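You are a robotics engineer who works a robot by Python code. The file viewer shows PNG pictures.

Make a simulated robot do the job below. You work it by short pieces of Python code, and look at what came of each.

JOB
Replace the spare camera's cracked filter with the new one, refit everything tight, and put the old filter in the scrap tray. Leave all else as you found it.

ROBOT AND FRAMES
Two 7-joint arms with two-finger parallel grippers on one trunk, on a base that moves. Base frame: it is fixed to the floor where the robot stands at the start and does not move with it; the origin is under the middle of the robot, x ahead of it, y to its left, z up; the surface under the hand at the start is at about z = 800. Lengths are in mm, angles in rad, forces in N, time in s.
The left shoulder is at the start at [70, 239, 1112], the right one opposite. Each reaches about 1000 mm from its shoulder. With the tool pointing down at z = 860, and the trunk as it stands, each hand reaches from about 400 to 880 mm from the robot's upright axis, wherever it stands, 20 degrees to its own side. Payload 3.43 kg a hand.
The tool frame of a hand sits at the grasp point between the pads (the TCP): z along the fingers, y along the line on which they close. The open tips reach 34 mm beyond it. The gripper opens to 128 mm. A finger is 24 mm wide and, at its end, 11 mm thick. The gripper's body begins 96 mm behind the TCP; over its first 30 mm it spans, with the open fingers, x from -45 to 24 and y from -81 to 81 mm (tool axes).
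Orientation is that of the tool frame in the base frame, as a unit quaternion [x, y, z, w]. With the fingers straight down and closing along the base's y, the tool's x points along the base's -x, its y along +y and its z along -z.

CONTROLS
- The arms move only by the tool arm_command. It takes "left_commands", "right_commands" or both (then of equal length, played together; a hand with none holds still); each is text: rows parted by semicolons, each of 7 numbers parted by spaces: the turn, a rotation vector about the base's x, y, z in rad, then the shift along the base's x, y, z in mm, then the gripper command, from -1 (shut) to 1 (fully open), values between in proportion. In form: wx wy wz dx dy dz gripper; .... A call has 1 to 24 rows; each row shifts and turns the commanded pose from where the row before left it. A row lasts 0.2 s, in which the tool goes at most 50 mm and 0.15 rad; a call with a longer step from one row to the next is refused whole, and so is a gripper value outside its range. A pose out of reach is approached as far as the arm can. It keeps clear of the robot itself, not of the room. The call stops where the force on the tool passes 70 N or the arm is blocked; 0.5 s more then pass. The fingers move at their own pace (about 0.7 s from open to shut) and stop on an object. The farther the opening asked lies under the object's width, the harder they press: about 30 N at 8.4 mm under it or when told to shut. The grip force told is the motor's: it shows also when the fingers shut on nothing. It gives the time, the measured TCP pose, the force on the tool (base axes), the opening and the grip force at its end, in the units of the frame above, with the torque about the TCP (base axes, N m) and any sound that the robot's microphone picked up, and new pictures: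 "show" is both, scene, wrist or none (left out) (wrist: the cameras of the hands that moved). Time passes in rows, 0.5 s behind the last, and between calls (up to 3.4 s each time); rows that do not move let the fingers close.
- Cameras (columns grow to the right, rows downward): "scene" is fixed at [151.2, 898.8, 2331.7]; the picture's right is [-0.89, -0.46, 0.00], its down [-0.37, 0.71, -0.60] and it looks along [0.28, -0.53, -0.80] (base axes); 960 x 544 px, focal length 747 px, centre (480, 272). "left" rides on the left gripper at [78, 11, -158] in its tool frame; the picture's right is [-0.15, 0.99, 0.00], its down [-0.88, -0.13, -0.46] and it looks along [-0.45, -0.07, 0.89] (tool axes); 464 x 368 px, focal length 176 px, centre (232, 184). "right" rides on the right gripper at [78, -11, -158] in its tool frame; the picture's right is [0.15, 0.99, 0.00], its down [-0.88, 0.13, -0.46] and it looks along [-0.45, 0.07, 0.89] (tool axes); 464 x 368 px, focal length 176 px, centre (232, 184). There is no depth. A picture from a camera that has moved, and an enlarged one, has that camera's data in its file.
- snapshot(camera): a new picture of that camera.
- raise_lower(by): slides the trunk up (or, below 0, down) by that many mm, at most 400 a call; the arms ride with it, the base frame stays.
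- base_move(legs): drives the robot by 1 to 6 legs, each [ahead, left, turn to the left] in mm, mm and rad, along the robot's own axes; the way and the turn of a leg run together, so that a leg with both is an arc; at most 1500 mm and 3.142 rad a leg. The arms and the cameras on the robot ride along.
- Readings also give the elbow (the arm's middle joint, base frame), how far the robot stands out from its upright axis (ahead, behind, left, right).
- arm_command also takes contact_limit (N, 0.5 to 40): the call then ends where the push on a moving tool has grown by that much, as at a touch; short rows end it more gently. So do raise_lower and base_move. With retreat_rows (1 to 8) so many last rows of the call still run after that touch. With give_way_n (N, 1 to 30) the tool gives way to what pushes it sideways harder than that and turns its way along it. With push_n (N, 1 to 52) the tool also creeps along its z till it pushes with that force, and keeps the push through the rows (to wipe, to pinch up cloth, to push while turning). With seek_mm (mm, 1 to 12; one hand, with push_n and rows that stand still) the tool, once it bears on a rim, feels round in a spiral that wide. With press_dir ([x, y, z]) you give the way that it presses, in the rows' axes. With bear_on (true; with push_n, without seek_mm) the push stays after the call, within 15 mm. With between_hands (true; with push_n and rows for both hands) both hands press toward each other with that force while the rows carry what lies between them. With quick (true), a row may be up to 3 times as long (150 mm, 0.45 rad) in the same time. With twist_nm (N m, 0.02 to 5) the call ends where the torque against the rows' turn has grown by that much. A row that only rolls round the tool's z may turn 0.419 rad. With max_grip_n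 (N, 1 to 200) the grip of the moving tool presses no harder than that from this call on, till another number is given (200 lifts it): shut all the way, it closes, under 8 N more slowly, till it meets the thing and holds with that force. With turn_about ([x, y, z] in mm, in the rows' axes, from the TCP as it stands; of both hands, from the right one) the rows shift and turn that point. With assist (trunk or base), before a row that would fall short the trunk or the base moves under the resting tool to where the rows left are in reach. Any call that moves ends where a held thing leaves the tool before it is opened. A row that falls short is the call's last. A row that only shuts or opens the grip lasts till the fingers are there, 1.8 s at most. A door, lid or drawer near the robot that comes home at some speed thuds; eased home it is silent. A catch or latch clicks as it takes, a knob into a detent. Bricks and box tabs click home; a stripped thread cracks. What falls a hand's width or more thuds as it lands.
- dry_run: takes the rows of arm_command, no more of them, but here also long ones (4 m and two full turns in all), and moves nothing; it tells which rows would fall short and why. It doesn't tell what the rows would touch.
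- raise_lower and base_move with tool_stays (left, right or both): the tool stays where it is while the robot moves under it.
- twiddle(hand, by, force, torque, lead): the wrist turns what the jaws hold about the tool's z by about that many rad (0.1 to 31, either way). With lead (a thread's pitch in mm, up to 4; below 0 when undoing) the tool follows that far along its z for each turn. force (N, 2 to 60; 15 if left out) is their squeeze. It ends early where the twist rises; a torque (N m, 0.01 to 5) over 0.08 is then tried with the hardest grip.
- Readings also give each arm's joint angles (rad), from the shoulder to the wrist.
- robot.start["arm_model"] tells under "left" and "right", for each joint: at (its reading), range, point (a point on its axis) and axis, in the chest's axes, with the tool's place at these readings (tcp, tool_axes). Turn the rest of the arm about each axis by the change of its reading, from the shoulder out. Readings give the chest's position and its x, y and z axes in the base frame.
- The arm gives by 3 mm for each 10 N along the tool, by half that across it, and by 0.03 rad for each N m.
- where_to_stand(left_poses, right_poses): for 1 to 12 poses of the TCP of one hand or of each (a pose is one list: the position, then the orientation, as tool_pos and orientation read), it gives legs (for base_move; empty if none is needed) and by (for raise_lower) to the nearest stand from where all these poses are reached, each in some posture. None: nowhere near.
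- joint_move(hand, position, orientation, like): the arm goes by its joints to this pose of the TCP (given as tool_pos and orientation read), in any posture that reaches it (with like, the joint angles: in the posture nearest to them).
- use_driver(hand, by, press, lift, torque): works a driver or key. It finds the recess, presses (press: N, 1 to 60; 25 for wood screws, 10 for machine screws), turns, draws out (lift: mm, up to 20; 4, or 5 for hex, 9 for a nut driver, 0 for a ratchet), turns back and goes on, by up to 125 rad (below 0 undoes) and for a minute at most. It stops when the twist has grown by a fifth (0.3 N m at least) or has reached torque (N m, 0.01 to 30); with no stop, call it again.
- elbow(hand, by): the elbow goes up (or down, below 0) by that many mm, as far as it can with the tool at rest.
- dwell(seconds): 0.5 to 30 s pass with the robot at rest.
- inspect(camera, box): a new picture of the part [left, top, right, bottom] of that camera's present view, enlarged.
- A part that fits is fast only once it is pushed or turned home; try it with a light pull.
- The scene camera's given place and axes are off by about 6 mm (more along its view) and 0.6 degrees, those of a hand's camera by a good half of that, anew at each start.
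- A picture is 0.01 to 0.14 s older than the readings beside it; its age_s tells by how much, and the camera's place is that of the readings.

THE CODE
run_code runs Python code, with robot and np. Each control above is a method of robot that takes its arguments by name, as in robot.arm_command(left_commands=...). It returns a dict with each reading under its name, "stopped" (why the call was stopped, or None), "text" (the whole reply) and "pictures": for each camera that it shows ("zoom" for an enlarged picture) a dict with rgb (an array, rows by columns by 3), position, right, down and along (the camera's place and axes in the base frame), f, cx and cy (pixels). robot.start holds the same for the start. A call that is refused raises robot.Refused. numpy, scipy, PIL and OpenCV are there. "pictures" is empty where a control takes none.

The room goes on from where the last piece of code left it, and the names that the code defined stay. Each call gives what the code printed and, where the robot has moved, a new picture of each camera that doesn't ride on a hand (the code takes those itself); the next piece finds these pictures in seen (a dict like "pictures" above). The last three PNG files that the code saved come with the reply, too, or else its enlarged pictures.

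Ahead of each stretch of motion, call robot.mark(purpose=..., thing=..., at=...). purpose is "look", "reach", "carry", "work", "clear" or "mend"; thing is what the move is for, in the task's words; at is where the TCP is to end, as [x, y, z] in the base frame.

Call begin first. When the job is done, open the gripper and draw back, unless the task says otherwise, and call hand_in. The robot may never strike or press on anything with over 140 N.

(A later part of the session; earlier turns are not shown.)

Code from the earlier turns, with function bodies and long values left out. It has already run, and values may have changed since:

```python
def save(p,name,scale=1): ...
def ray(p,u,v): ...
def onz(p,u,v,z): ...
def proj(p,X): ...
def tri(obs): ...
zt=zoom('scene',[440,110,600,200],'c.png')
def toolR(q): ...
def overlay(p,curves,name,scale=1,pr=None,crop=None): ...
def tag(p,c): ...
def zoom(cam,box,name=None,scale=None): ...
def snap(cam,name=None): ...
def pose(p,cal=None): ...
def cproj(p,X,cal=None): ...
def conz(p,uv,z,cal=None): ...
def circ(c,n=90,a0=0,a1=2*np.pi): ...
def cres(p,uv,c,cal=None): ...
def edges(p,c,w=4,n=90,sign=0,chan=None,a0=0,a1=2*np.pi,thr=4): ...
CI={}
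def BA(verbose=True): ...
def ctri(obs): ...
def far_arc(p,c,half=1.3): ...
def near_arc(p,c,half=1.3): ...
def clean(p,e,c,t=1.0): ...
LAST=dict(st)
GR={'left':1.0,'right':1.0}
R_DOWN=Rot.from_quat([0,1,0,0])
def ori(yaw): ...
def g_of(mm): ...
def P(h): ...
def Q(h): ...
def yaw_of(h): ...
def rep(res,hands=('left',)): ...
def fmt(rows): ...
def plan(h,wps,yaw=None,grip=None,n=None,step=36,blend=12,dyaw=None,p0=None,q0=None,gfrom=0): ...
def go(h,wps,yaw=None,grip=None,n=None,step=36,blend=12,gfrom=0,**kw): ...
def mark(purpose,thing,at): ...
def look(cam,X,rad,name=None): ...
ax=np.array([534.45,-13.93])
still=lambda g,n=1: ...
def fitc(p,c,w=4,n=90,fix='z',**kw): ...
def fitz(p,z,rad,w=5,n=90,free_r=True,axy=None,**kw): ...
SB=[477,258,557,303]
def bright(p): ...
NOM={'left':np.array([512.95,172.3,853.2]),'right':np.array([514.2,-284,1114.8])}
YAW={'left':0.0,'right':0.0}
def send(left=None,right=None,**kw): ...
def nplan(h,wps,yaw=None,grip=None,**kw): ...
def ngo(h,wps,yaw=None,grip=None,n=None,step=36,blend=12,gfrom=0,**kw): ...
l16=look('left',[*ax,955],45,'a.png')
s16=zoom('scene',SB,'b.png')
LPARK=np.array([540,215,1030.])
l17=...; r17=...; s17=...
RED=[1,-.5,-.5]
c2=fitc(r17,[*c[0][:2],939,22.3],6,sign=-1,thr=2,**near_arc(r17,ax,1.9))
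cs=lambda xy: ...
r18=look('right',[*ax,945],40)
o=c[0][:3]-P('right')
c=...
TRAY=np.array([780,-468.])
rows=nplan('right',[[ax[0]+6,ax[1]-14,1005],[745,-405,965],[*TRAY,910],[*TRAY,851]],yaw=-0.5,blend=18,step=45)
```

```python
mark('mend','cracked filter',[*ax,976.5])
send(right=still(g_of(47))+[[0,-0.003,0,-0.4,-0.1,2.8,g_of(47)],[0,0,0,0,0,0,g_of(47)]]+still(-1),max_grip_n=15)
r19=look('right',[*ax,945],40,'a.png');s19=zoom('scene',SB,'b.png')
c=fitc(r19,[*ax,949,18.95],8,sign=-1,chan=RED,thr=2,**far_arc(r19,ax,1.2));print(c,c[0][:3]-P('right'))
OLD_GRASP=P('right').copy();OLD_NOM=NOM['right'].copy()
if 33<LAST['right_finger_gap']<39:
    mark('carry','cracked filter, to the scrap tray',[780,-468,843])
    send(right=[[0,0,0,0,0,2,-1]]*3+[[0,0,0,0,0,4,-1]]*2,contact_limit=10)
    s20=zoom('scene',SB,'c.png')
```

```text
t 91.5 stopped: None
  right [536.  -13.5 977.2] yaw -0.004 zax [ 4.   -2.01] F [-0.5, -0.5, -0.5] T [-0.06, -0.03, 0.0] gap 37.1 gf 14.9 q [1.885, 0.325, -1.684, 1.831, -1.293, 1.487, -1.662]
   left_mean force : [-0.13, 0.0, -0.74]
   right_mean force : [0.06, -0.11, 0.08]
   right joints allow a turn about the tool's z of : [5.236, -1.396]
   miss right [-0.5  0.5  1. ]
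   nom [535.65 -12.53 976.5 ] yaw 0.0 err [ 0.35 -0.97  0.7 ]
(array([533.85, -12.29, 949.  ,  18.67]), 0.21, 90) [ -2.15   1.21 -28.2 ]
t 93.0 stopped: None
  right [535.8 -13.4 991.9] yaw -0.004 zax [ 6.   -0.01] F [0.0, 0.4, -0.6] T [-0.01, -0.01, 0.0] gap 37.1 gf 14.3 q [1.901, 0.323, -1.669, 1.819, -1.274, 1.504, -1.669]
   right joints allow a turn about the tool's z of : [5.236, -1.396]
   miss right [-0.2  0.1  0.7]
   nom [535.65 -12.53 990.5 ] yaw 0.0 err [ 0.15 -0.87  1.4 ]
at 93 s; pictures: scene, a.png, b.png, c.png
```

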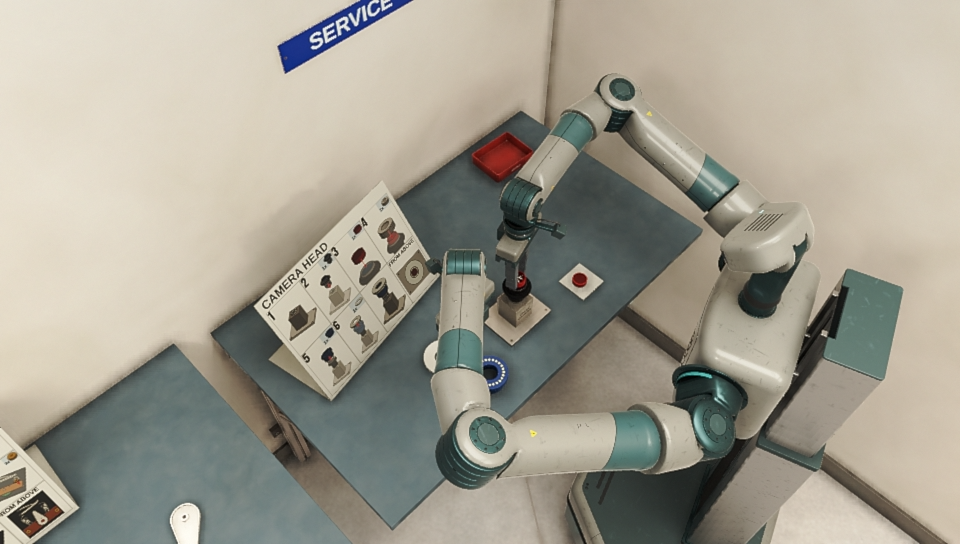

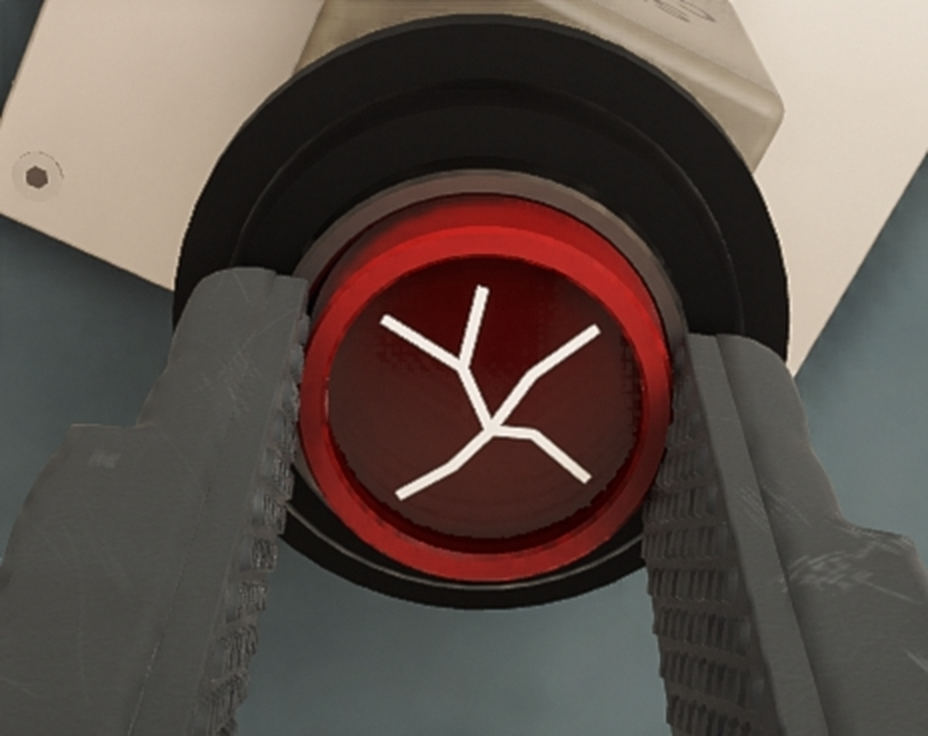

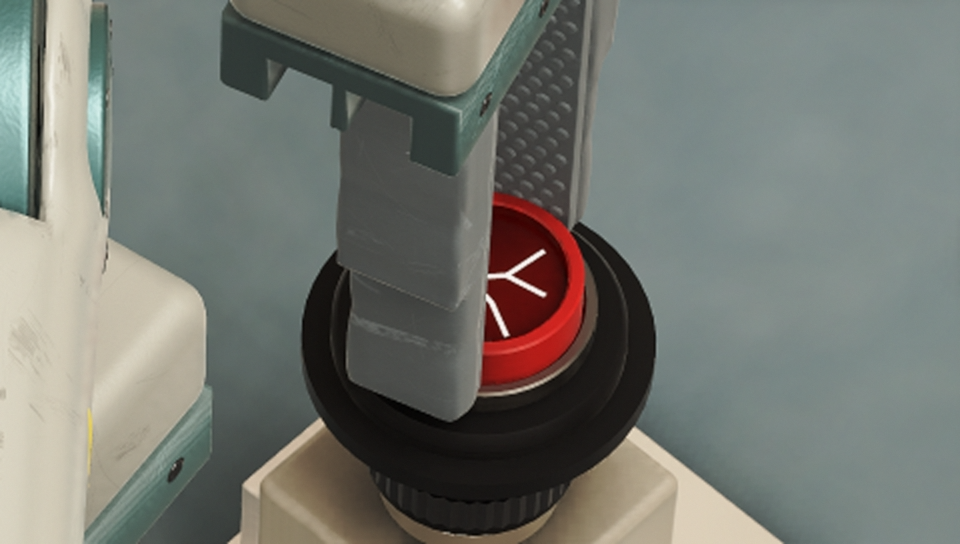

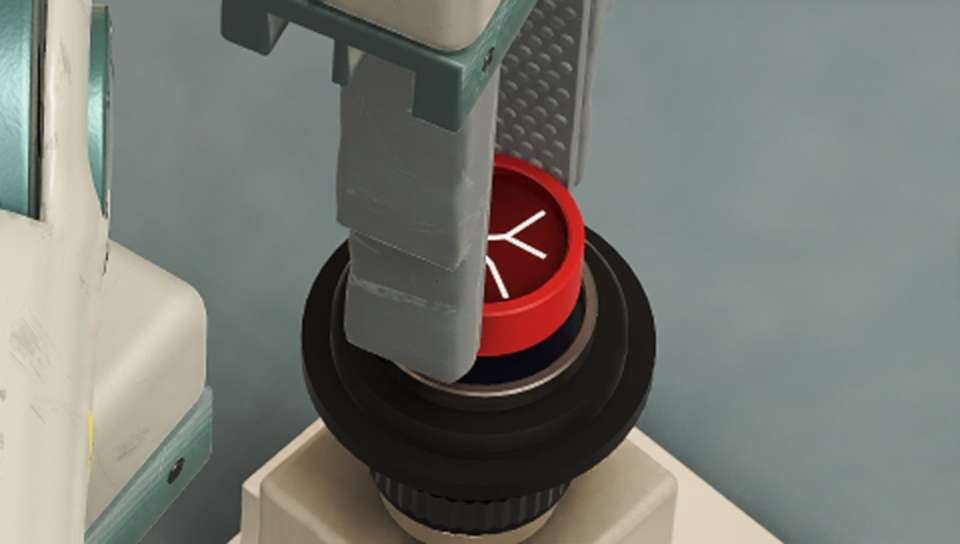

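```python
r20=look('right',P('right')-[0,0,30],40)
rows=nplan('right',[[ax[0]+6,ax[1]-14,1003],[745,-405,965],[*TRAY,910],[*TRAY,851]],yaw=-0.5,blend=18,step=42)
send(right=rows)
send(right=[[0,0,0,0,0,-1.5,-1]]*9,contact_limit=2.5)
r21=look('right',[*TRAY,815],95,'a.png');s21=look('scene',[*TRAY,815],110,'b.png');s_empty=zoom('scene',SB,'c.png')
```

```text
t 97.6 stopped: None
  right [ 781.6 -469.5  853.4] yaw -0.499 zax [ 3.38 -2.93] F [0.0, -0.3, -0.6] T [0.0, -0.03, 0.01] gap 37.1 gf 14.4 q [1.609, 0.618, -1.768, 0.702, -1.419, 1.473, -2.567]
   right joints allow a turn about the tool's z of : [5.585, -0.349]
   miss right [ 1.45 -0.63  1.  ]
   nom [ 780. -468.  851.] yaw -0.5 err [ 1.6 -1.5  2.4]
t 99.8 stopped: stopped in row 9 (right hand): the force on the tool changed by as much as was asked; the commanded pose now lies on the row's line, as far along as the tool got
  right [ 780.5 -468.2  843.7] yaw -0.499 zax [ 3.38 -2.93] F [-0.6, 0.2, 0.9] T [0.03, -0.01, 0.02] gap 37.1 gf 14.4 q [1.597, 0.62, -1.768, 0.71, -1.421, 1.461, -2.562]
   right joints allow a turn about the tool's z of : [5.585, -0.349]
   stopped in row 9 (right hand) : the force on the tool changed by as much as was asked; the commanded pose now lies on the row's line, as far along as the tool got
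   miss right [-1.1  1.3  3.8]
   nom [ 780.  -468.   843.7] yaw -0.5 err [ 0.5 -0.2  0. ]
at 100 s; pictures: scene, a.png, b.png, c.png
```

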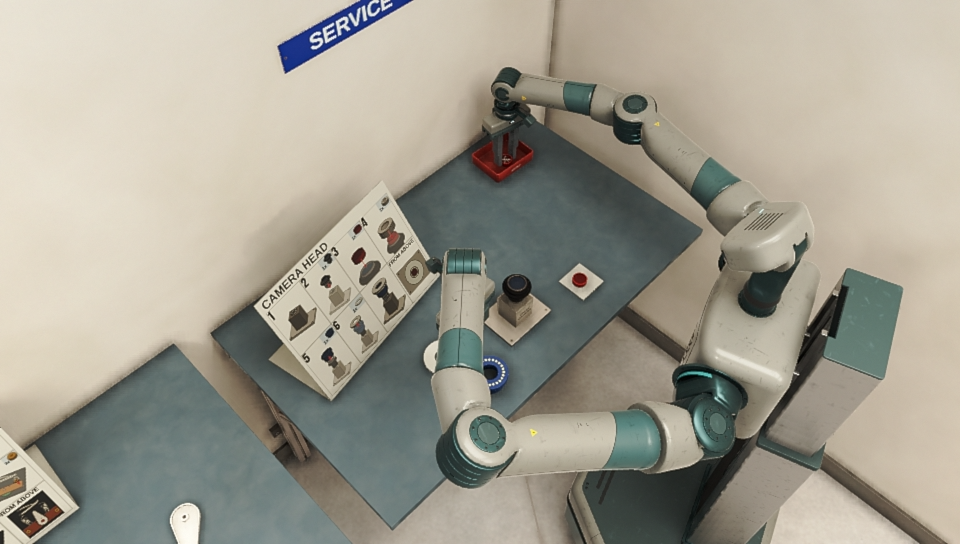

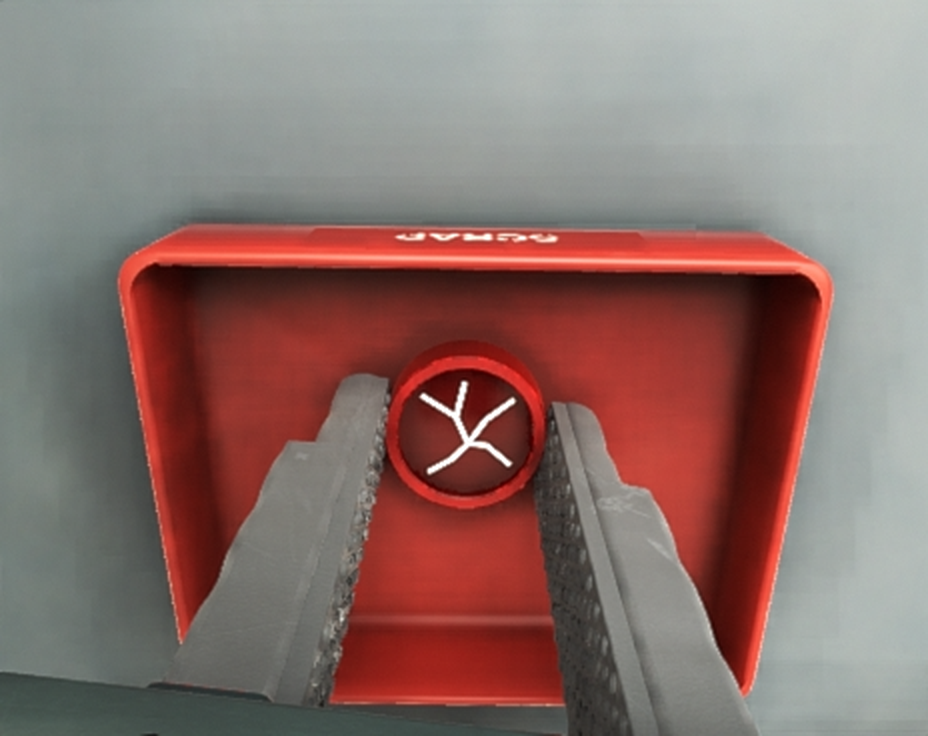

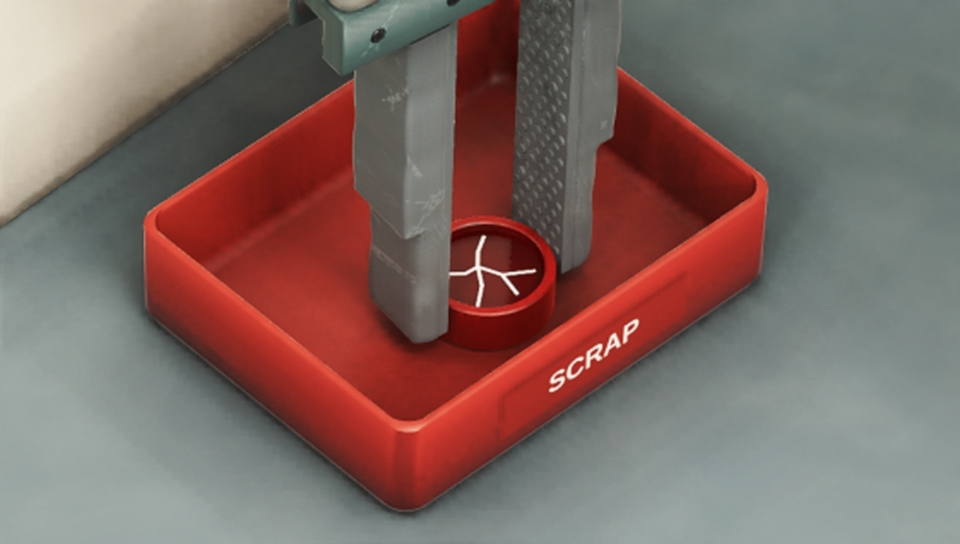

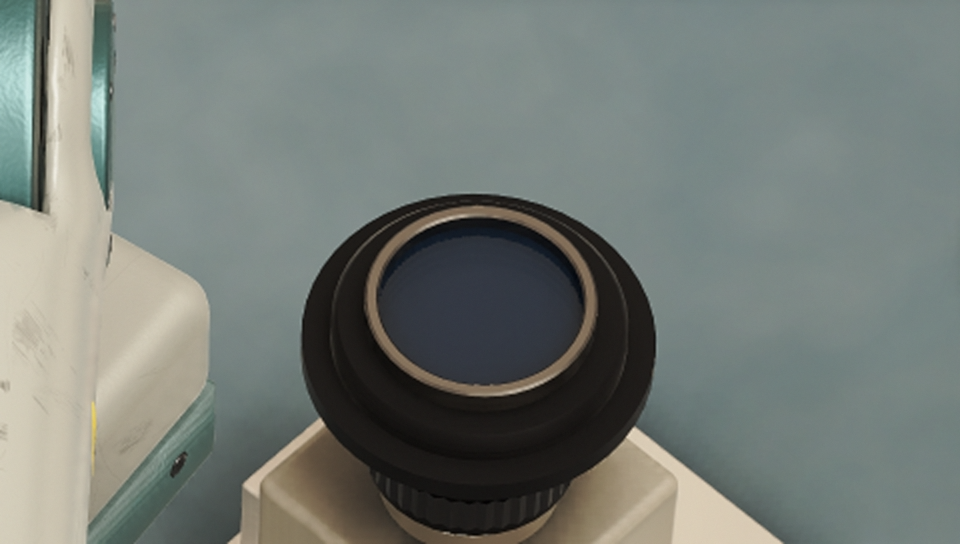

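```python
mark('clear','cracked filter',[*TRAY,890])
send(right=still(g_of(52)))
NEW=CI['new'][:2].copy()
mark('reach','new filter',[*NEW,844.5])
ngo('right',[[*TRAY,905],[NEW[0]+12,NEW[1]-10,905],[*NEW,866]],yaw=0,blend=14,step=42)
r22=look('right',[*NEW,815],42,'a.png');s22=look('scene',[*NEW,815],60,'b.png');s23=look('scene',[*TRAY,815],110,'c.png')
c=fitc(r22,[*NEW,817,18.95],10,sign=-1,chan=RED,thr=2,**far_arc(r22,NEW,1.6));print(c,c[0][:3]-P('right'))
c=fitc(r22,[*NEW,817,18.95],10,fix='r',sign=-1,chan=RED,thr=2,**far_arc(r22,NEW,1.6));print(c,c[0][:3]-P('right'))
```

```text
t 100.1 stopped: None
  right [ 779.4 -468.2  843.5] yaw -0.499 zax [0. 0.] F [-0.2, 0.2, 0.5] T [0.03, 0.03, 0.02] gap 52.1 gf 0.0 q [1.595, 0.618, -1.768, 0.705, -1.421, 1.463, -2.564]
   left_mean force : [0.12, 0.36, -0.83]
   right_mean force : [-0.4, -0.23, 0.49]
   right joints allow a turn about the tool's z of : [5.585, -0.349]
   miss right [-1.1  0.  -0.2]
   nom [ 780.  -468.   843.7] yaw -0.5 err [-0.6 -0.2 -0.2]
t 104.4 stopped: None
  right [ 433.3 -174.1  866.7] yaw -0.000 zax [4. 2.] F [-0.1, 0.0, -0.2] T [-0.03, -0.01, -0.02] gap 52.1 gf 0.0 q [1.73, 0.75, -1.78, 2.354, -1.567, 1.415, -1.55]
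   right joints allow a turn about the tool's z of : [4.538, -1.396]
   miss right [1.39 1.47 0.9 ]
   nom [ 432.51 -175.37  866.  ] yaw 0.0 err [0.79 1.27 0.7 ]
(array([ 433.75, -177.31,  817.  ,   18.9 ]), 0.2, 90) [  0.45  -3.21 -49.7 ]
(array([ 433.93, -177.28,  816.49,   18.95]), 0.2, 90) [  0.63  -3.18 -50.21]
at 104 s; pictures: scene, a.png, b.png, c.png
```

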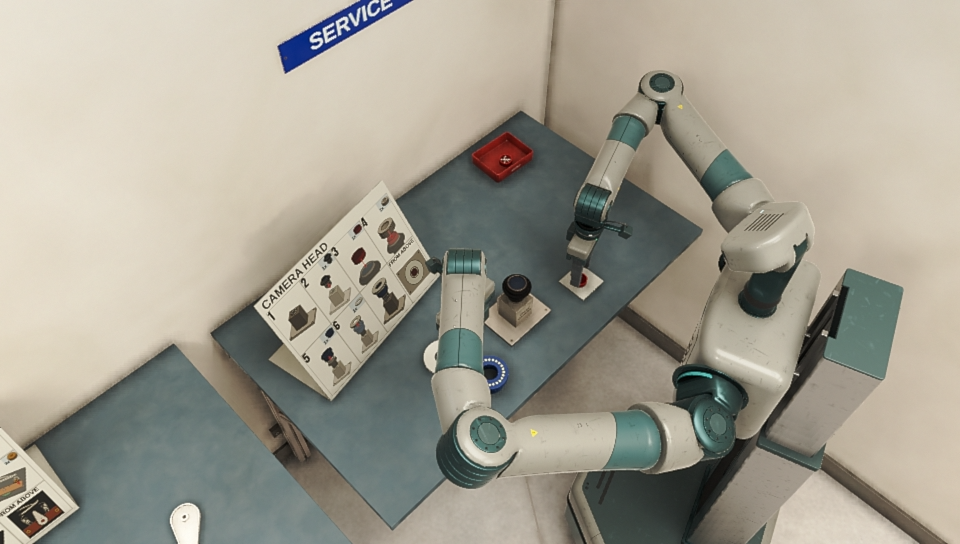

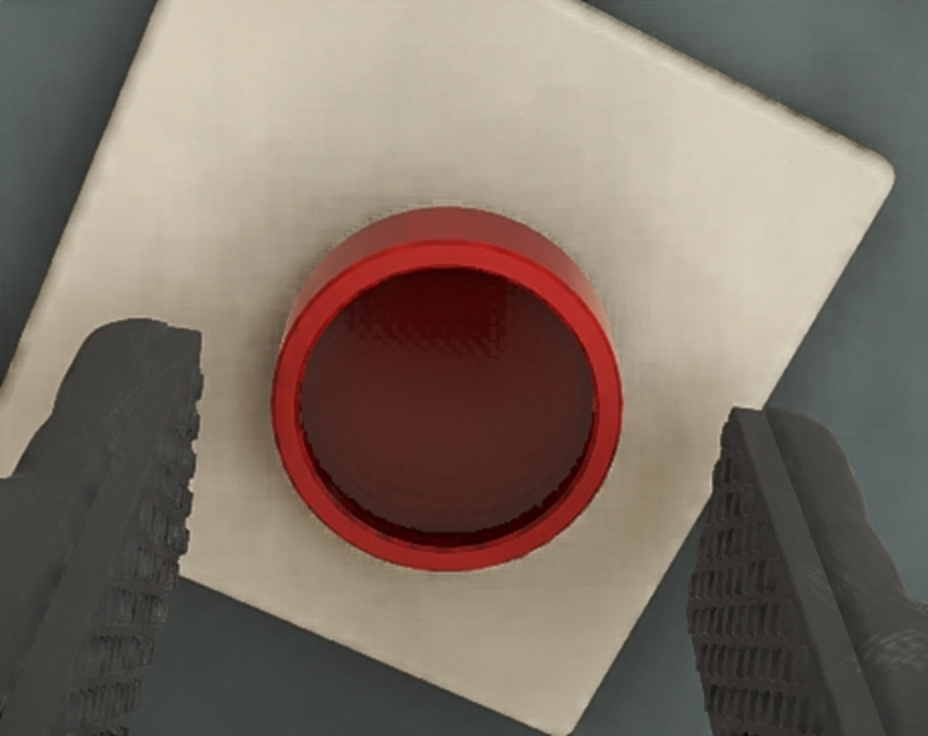

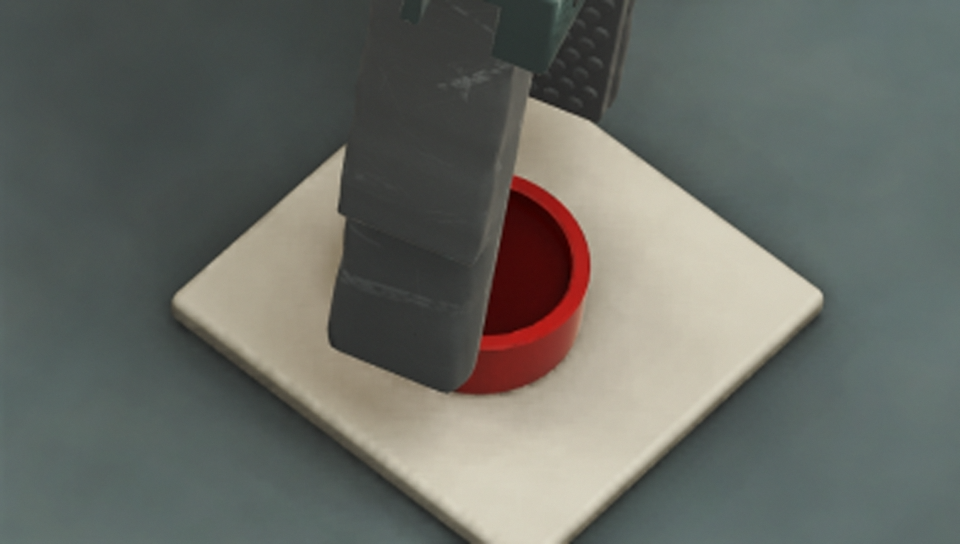

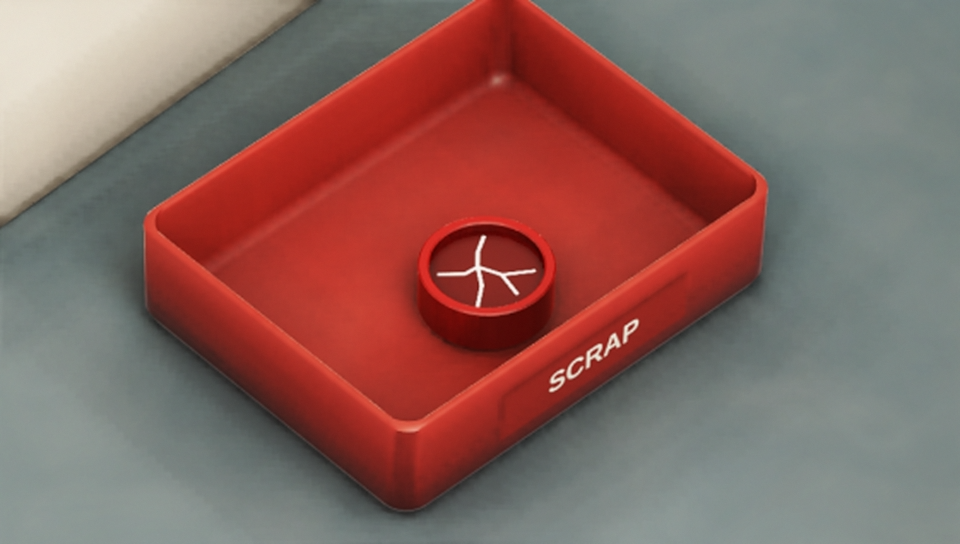

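```python
ngo('right',[NOM['right']+[0.4,-3.4,-22.0]],grip=g_of(47),step=14)
def filt_in_hand(p,guess=(0,0,-28)):
    g=P('right')+guess
    c=fitc(p,[*g,18.95],10,fix='r',sign=-1,chan=RED,thr=2,**far_arc(p,g,1.5));return c[0][:3]-P('right'),c[1]
r23=look('right',[*NEW,815],42)
o,_=filt_in_hand(r23);print(o,_)
if abs(o[1])<2 and abs(o[0])<3 and 843<P('right')[2]<846.5:
    send(right=still(-1,1),max_grip_n=15)
r24=look('right',[*NEW,815],42,'a.png');s24=look('scene',[*NEW,815],60,'b.png');print(filt_in_hand(r24))
```

```text
t 105.3 stopped: None
  right [ 432.9 -179.2  843.8] yaw -0.000 zax [2. 2.] F [-0.1, 0.0, 0.8] T [0.01, 0.01, 0.03] gap 46.9 gf 0.1 q [1.686, 0.759, -1.803, 2.353, -1.627, 1.401, -1.552]
   right joints allow a turn about the tool's z of : [4.538, -1.396]
   miss right [-0.8 -1.7 -0.9]
   nom [ 432.91 -178.77  844.  ] yaw 0.0 err [-0.01 -0.43 -0.2 ]
[  0.88   4.23 -30.8 ] 0.1
(array([  0.86,   4.23, -30.76]), 0.09)
at 105 s; pictures: scene, a.png, b.png
```

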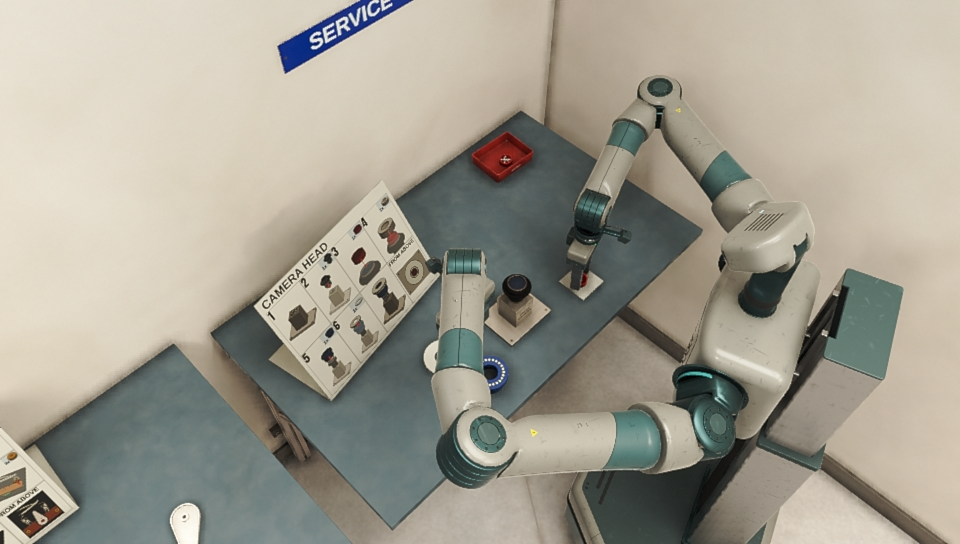

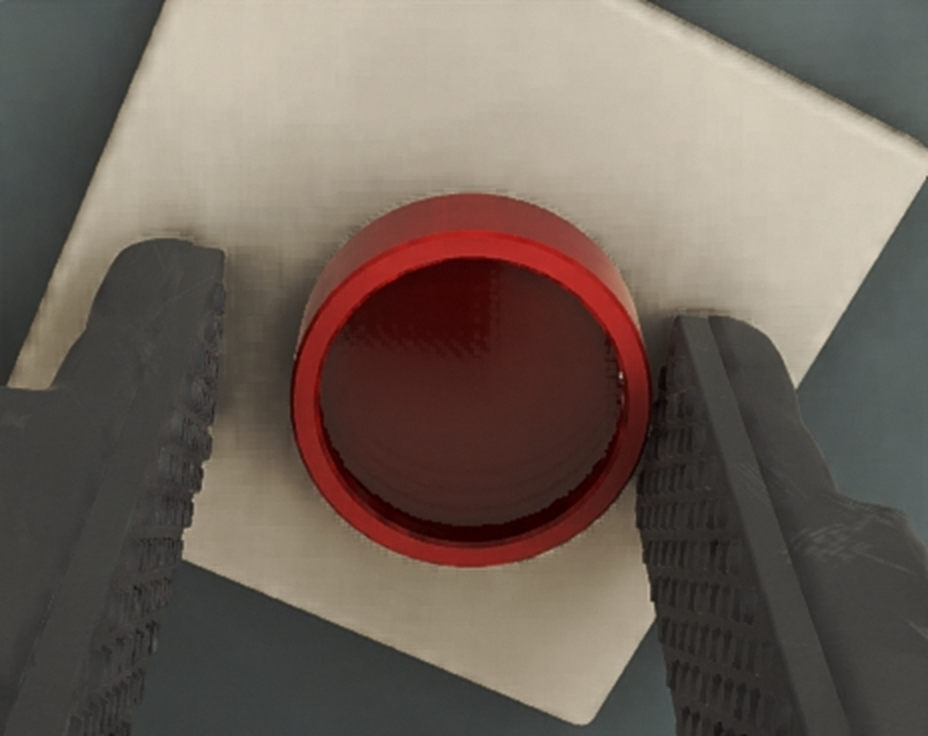

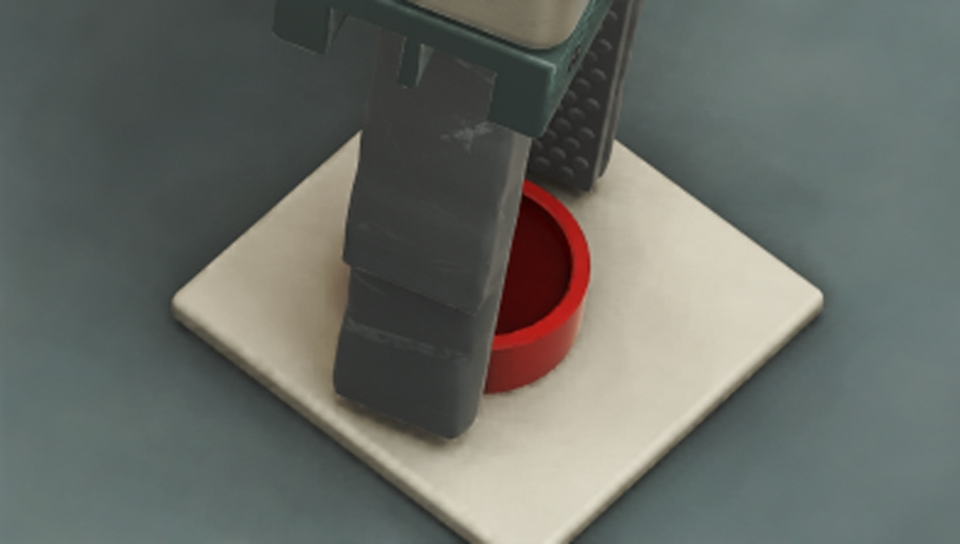

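```python
send(right=[[0,0,0,0.5,3.2,0.3,g_of(47)]]+still(g_of(47))+still(-1,1),max_grip_n=15)
r24=look('right',[*NEW,815],42,'a.png');s24=look('scene',[*NEW,815],60,'b.png');print(filt_in_hand(r24))
NEW_GRASP=P('right').copy()
```

```text
t 106.7 stopped: None
  right [ 432.7 -173.4  843.2] yaw 0.000 zax [-2.  2.] F [0.3, -0.3, -1.0] T [-0.01, 0.01, 0.03] gap 37.0 gf 13.3 q [1.682, 0.749, -1.801, 2.347, -1.625, 1.401, -1.546]
   left_mean force : [-0.19, -0.13, -0.6]
   right_mean force : [0.12, -0.06, 0.12]
   right joints allow a turn about the tool's z of : [4.538, -1.396]
   miss right [-0.7  2.6 -0.9]
   nom [ 433.41 -175.57  844.3 ] yaw 0.0 err [-0.71  2.17 -1.1 ]
(array([  0.45,  -1.85, -29.7 ]), 0.2)
at 107 s; pictures: scene, a.png, b.png
```

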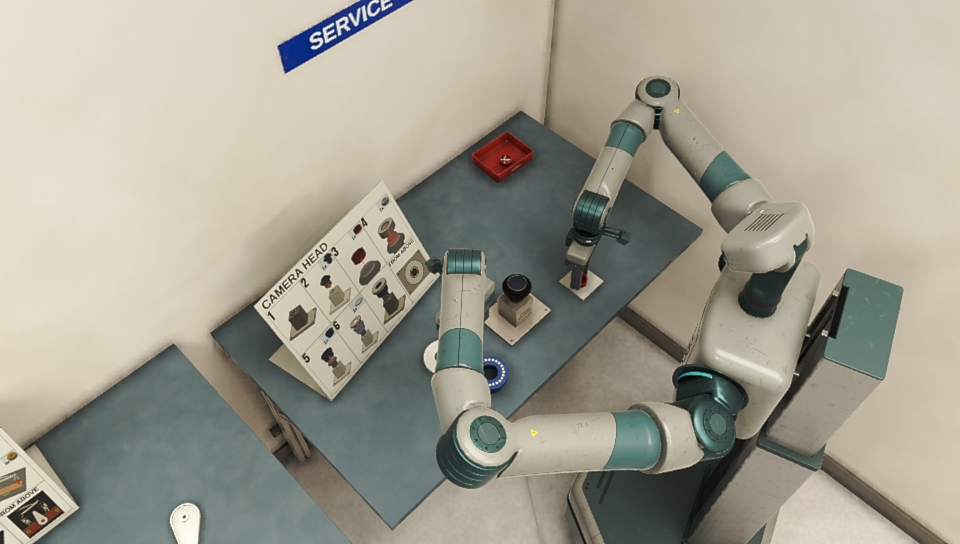

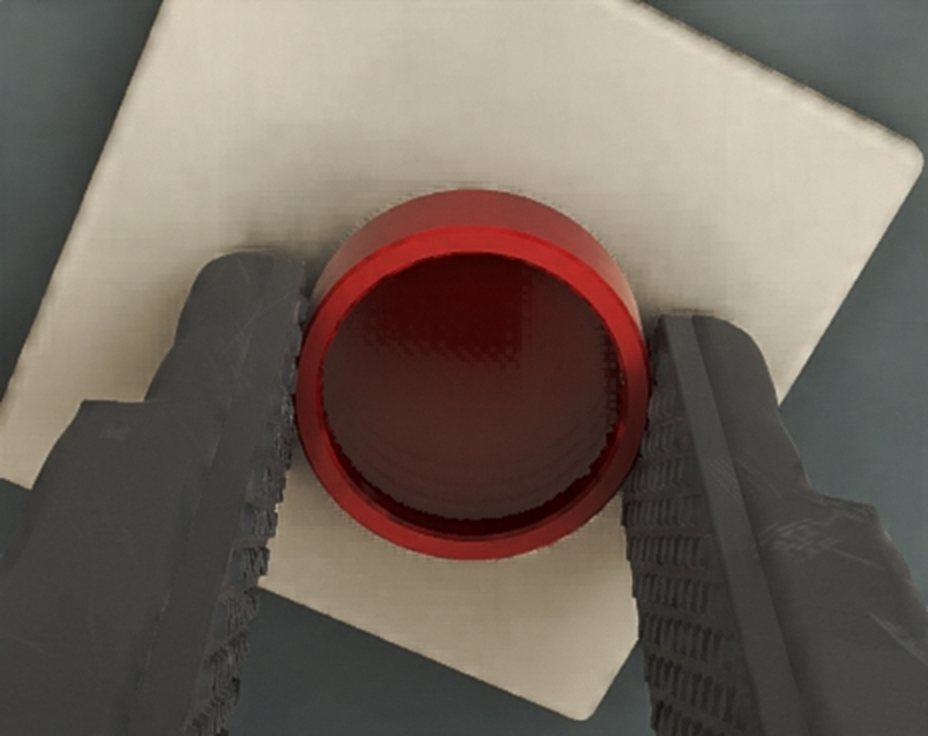

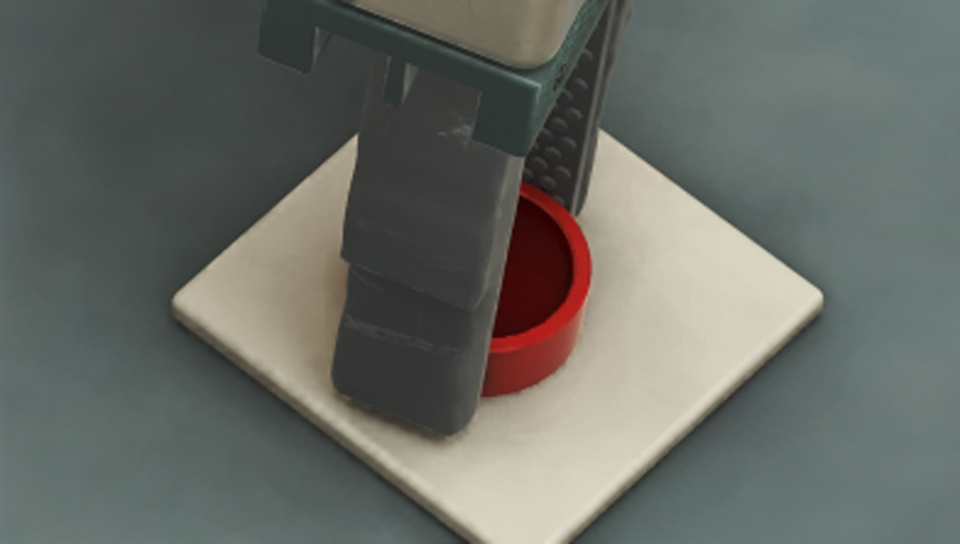

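```python
MOUNT={}
for h,sg in(('left',1),('right',-1)):
    al=np.array([-0.449,-0.0665*sg,0.891]);al/=np.linalg.norm(al)
    ri=np.array([-0.146*sg,0.9893,0]);ri-=al*(ri@al);ri/=np.linalg.norm(ri)
    MOUNT[h]=(np.array([78,11*sg,-158.]),ri,np.cross(al,ri),al)
def virt(p,pos=(0,0,0),R=None):
    R=R or R_DOWN;o,ri,dn,al=MOUNT[p['cam']];q=dict(p)
    q.update(position=np.array(pos,float)+R.apply(o),right=R.apply(ri),down=R.apply(dn),along=R.apply(al));return q
def fih(p,z=-28.5,g=(0,0)):
    v=virt(p)
    a=fitc(v,[*g,z,18.95],10,fix='r',sign=-1,chan=RED,thr=2,**far_arc(v,g,1.4))
    b=fitc(v,[*a[0][:2],z,18.95],6,fix='z',sign=-1,chan=RED,thr=2,**far_arc(v,g,1.4))
    return a[0],b[0]
for n,p in dict(r18=r18,r19=r19,r20=r20,r24=r24).items(): print(n,*fih(p))
print('r17',*fih(r17,-54,(2,1.5)));print('r22',*fih(r22,-50,(0,-1)))
d=fih(r20)[1][:2]-fih(r24)[1][:2];print(d)
SEAT=np.array([535.65+0.4,-12.53])+d;print(SEAT)
mark('carry','new filter, into the lens collar',[*SEAT,977])
p=NOM['right']
ngo('right',[[p[0],p[1],900],[p[0]+20,p[1]+35,1000],[*SEAT,1012],[*SEAT,985]],blend=12)
r25=look('right',[*ax,945],40,'a.png');s25=zoom('scene',SB,'b.png');l25=look('left',[*ax,940],48,'c.png')
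```

```text
r18 [ -2.28  -0.07 -28.82  18.95] [ -2.4   -0.08 -28.5   18.92]
r19 [-16.05  -4.76   2.57  18.95] [-17.36  -6.21 -28.5   20.88]
r20 [ -1.54   0.46 -31.73  18.95] [ -2.81   0.29 -28.5   18.62]
r24 [ -0.78   0.44 -30.07  18.95] [ -1.41   0.36 -28.5   18.79]
r17 [-11.42   2.36 -25.09  18.95] [-11.17   2.28 -54.    17.83]
r22 [ -1.01  -0.63 -51.84  18.95] [ -1.68  -0.71 -50.    18.79]
[-1.4  -0.07]
[534.65 -12.6 ]
t 110.0 stopped: None
  right [535.2 -12.7 983.9] yaw 0.000 zax [-2.  2.] F [0.7, 0.2, -0.4] T [-0.01, -0.01, -0.02] gap 37.0 gf 12.9 q [1.874, 0.328, -1.655, 1.826, -1.292, 1.513, -1.663]
   right joints allow a turn about the tool's z of : [5.236, -1.396]
   miss right [ 1.26 -2.27 -0.  ]
   nom [534.65 -12.6  985.  ] yaw 0.0 err [ 0.55 -0.1  -1.1 ]
at 110 s; pictures: scene, a.png, b.png, c.png
```

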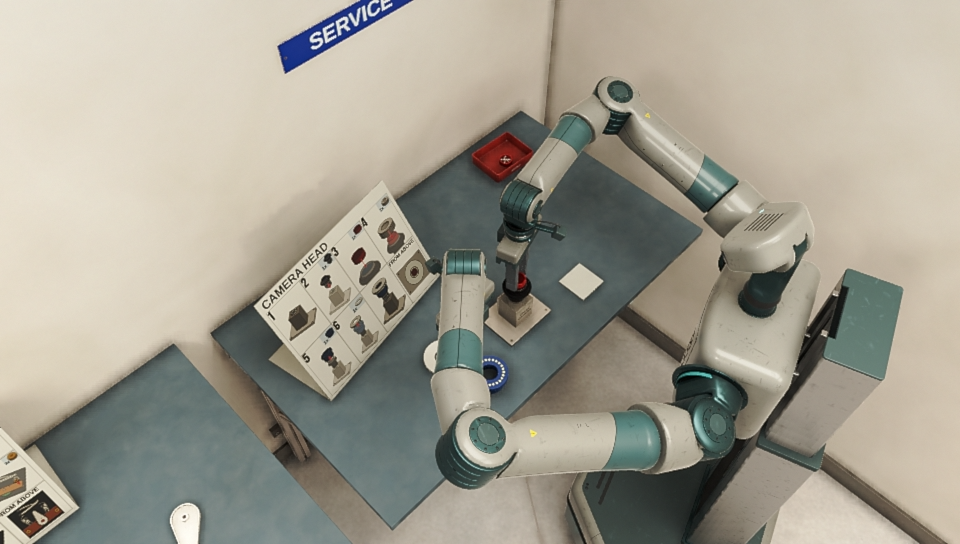

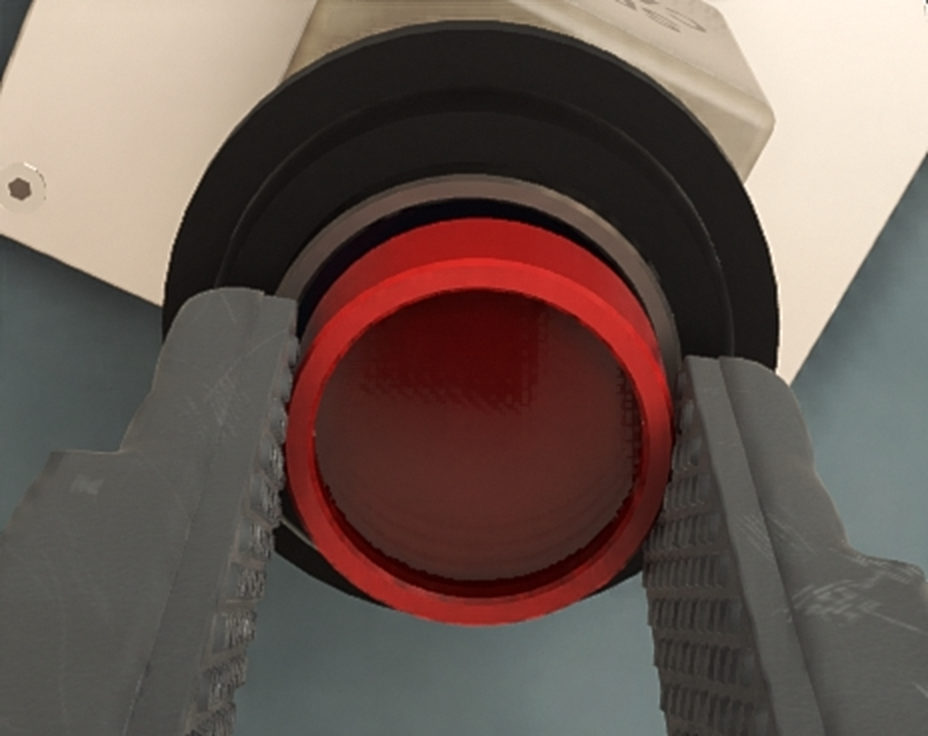

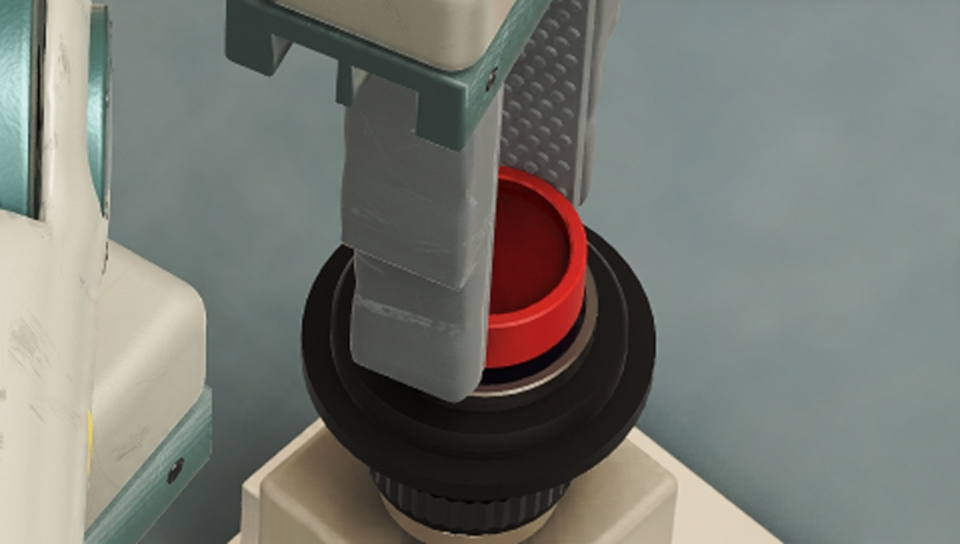

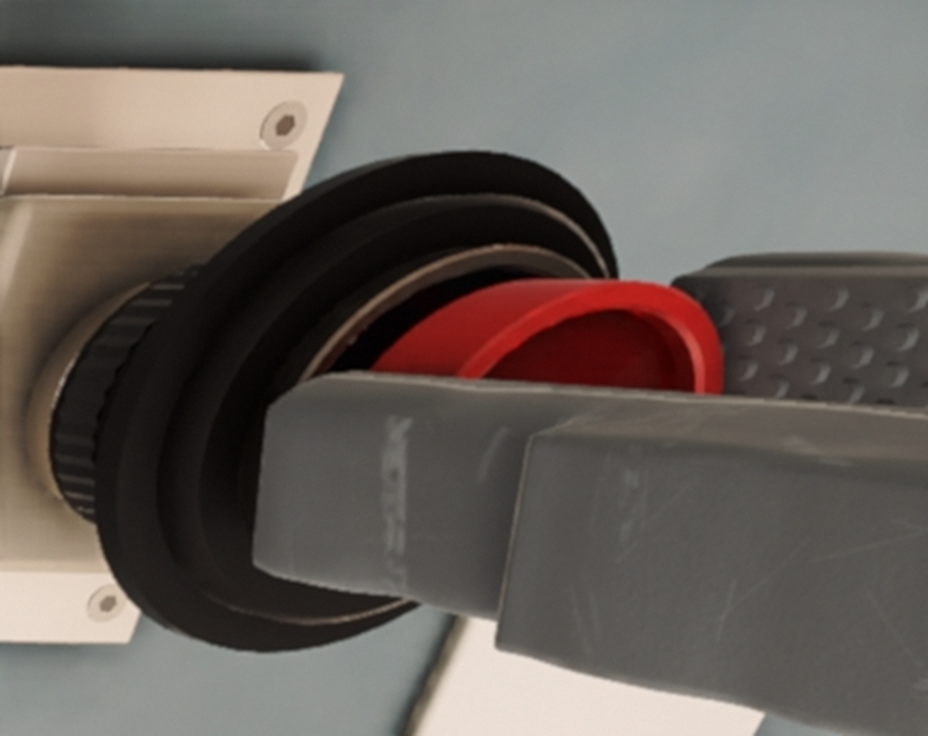

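```python
def seat_offset(s,rp,dz0):
    # scene: filter top centre assuming height; hand camera: collar against filter
    out=[]
    ref=fitc(s17,[*ax,949,19],6,fix='both',sign=-1,chan=RED,thr=2,a0=-2.9,a1=-1.25)[0]
    v=virt(rp)
    f=fitc(v,[-1.4,0.4,-28.5,18.8],6,sign=-1,chan=RED,thr=2,**far_arc(v,(0,0),1.4))[0]
    for dz in (dz0-1,dz0,dz0+1):
        a=fitc(s,[*ax,949+dz,19],7,fix='both',sign=-1,chan=RED,thr=2,a0=-2.9,a1=-1.45)
        k=fitc(v,[-1.4,0.4,-38.5-dz,22.0],8,fix='both',sign=-1,thr=2,**near_arc(v,(0,0),1.0))
        print(dz,'scene',a[0][:2]-ref[:2],a[1],'hand',f[:2]-k[0][:2],k[1])
seat_offset(s25,r25,9)
v=virt(r18);print('ref r18',fitc(v,[-2.4,0,-28.5,18.9],6,sign=-1,chan=RED,thr=2,**far_arc(v,(0,0),1.4))[0],fitc(v,[-2.4,0,-38.5,22.0],8,fix='both',sign=-1,thr=2,**near_arc(v,(0,0),1.0)))
```

```text
8 scene [-0.37  0.01] 0.1 hand [0.65 1.02] 0.2
9 scene [-0.63  0.68] 0.11 hand [0.41 0.98] 0.2
10 scene [-0.89  1.36] 0.11 hand [0.16 0.95] 0.29
ref r18 [ -2.4   -0.08 -28.5   18.92] (array([ -3.32,  -0.23, -38.5 ,  22.  ]), 0.21, 90)
at 110 s; pictures: none, as the robot has not moved
```

```python
send(right=[[0,0,0,0.6,-0.8,-1.5,-1]]+[[0,0,0,0,0,-1.2,-1]]*9,contact_limit=3)
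r26=look('right',[*ax,945],40,'a.png');s26=zoom('scene',SB,'b.png');l26=look('left',[*ax,940],48,'c.png')
seat_offset(s26,r26,0.5)
```

```text
t 112.7 stopped: stopped in row 10 (right hand): the force on the tool changed by as much as was asked; the commanded pose now lies on the row's line, as far along as the tool got
  right [534.5 -13.3 975.1] yaw 0.000 zax [-2.  0.] F [0.3, -0.6, 0.3] T [-0.07, 0.02, 0.02] gap 37.0 gf 13.3 q [1.862, 0.328, -1.66, 1.833, -1.307, 1.506, -1.658]
   right joints allow a turn about the tool's z of : [5.236, -1.396]
   stopped in row 10 (right hand) : the force on the tool changed by as much as was asked; the commanded pose now lies on the row's line, as far along as the tool got
   miss right [-1.3  0.2  3.5]
   nom [535.25 -13.4  975.1 ] yaw 0.0 err [-0.75  0.1   0.  ]
-0.5 scene [-0.48 -0.24] 0.1 hand [0.65 0.41] 0.2
0.5 scene [-0.74  0.43] 0.1 hand [0.39 0.37] 0.29
1.5 scene [-1.   1.1] 0.11 hand [0.12 0.34] 0.3
at 113 s; pictures: scene, a.png, b.png, c.png
```

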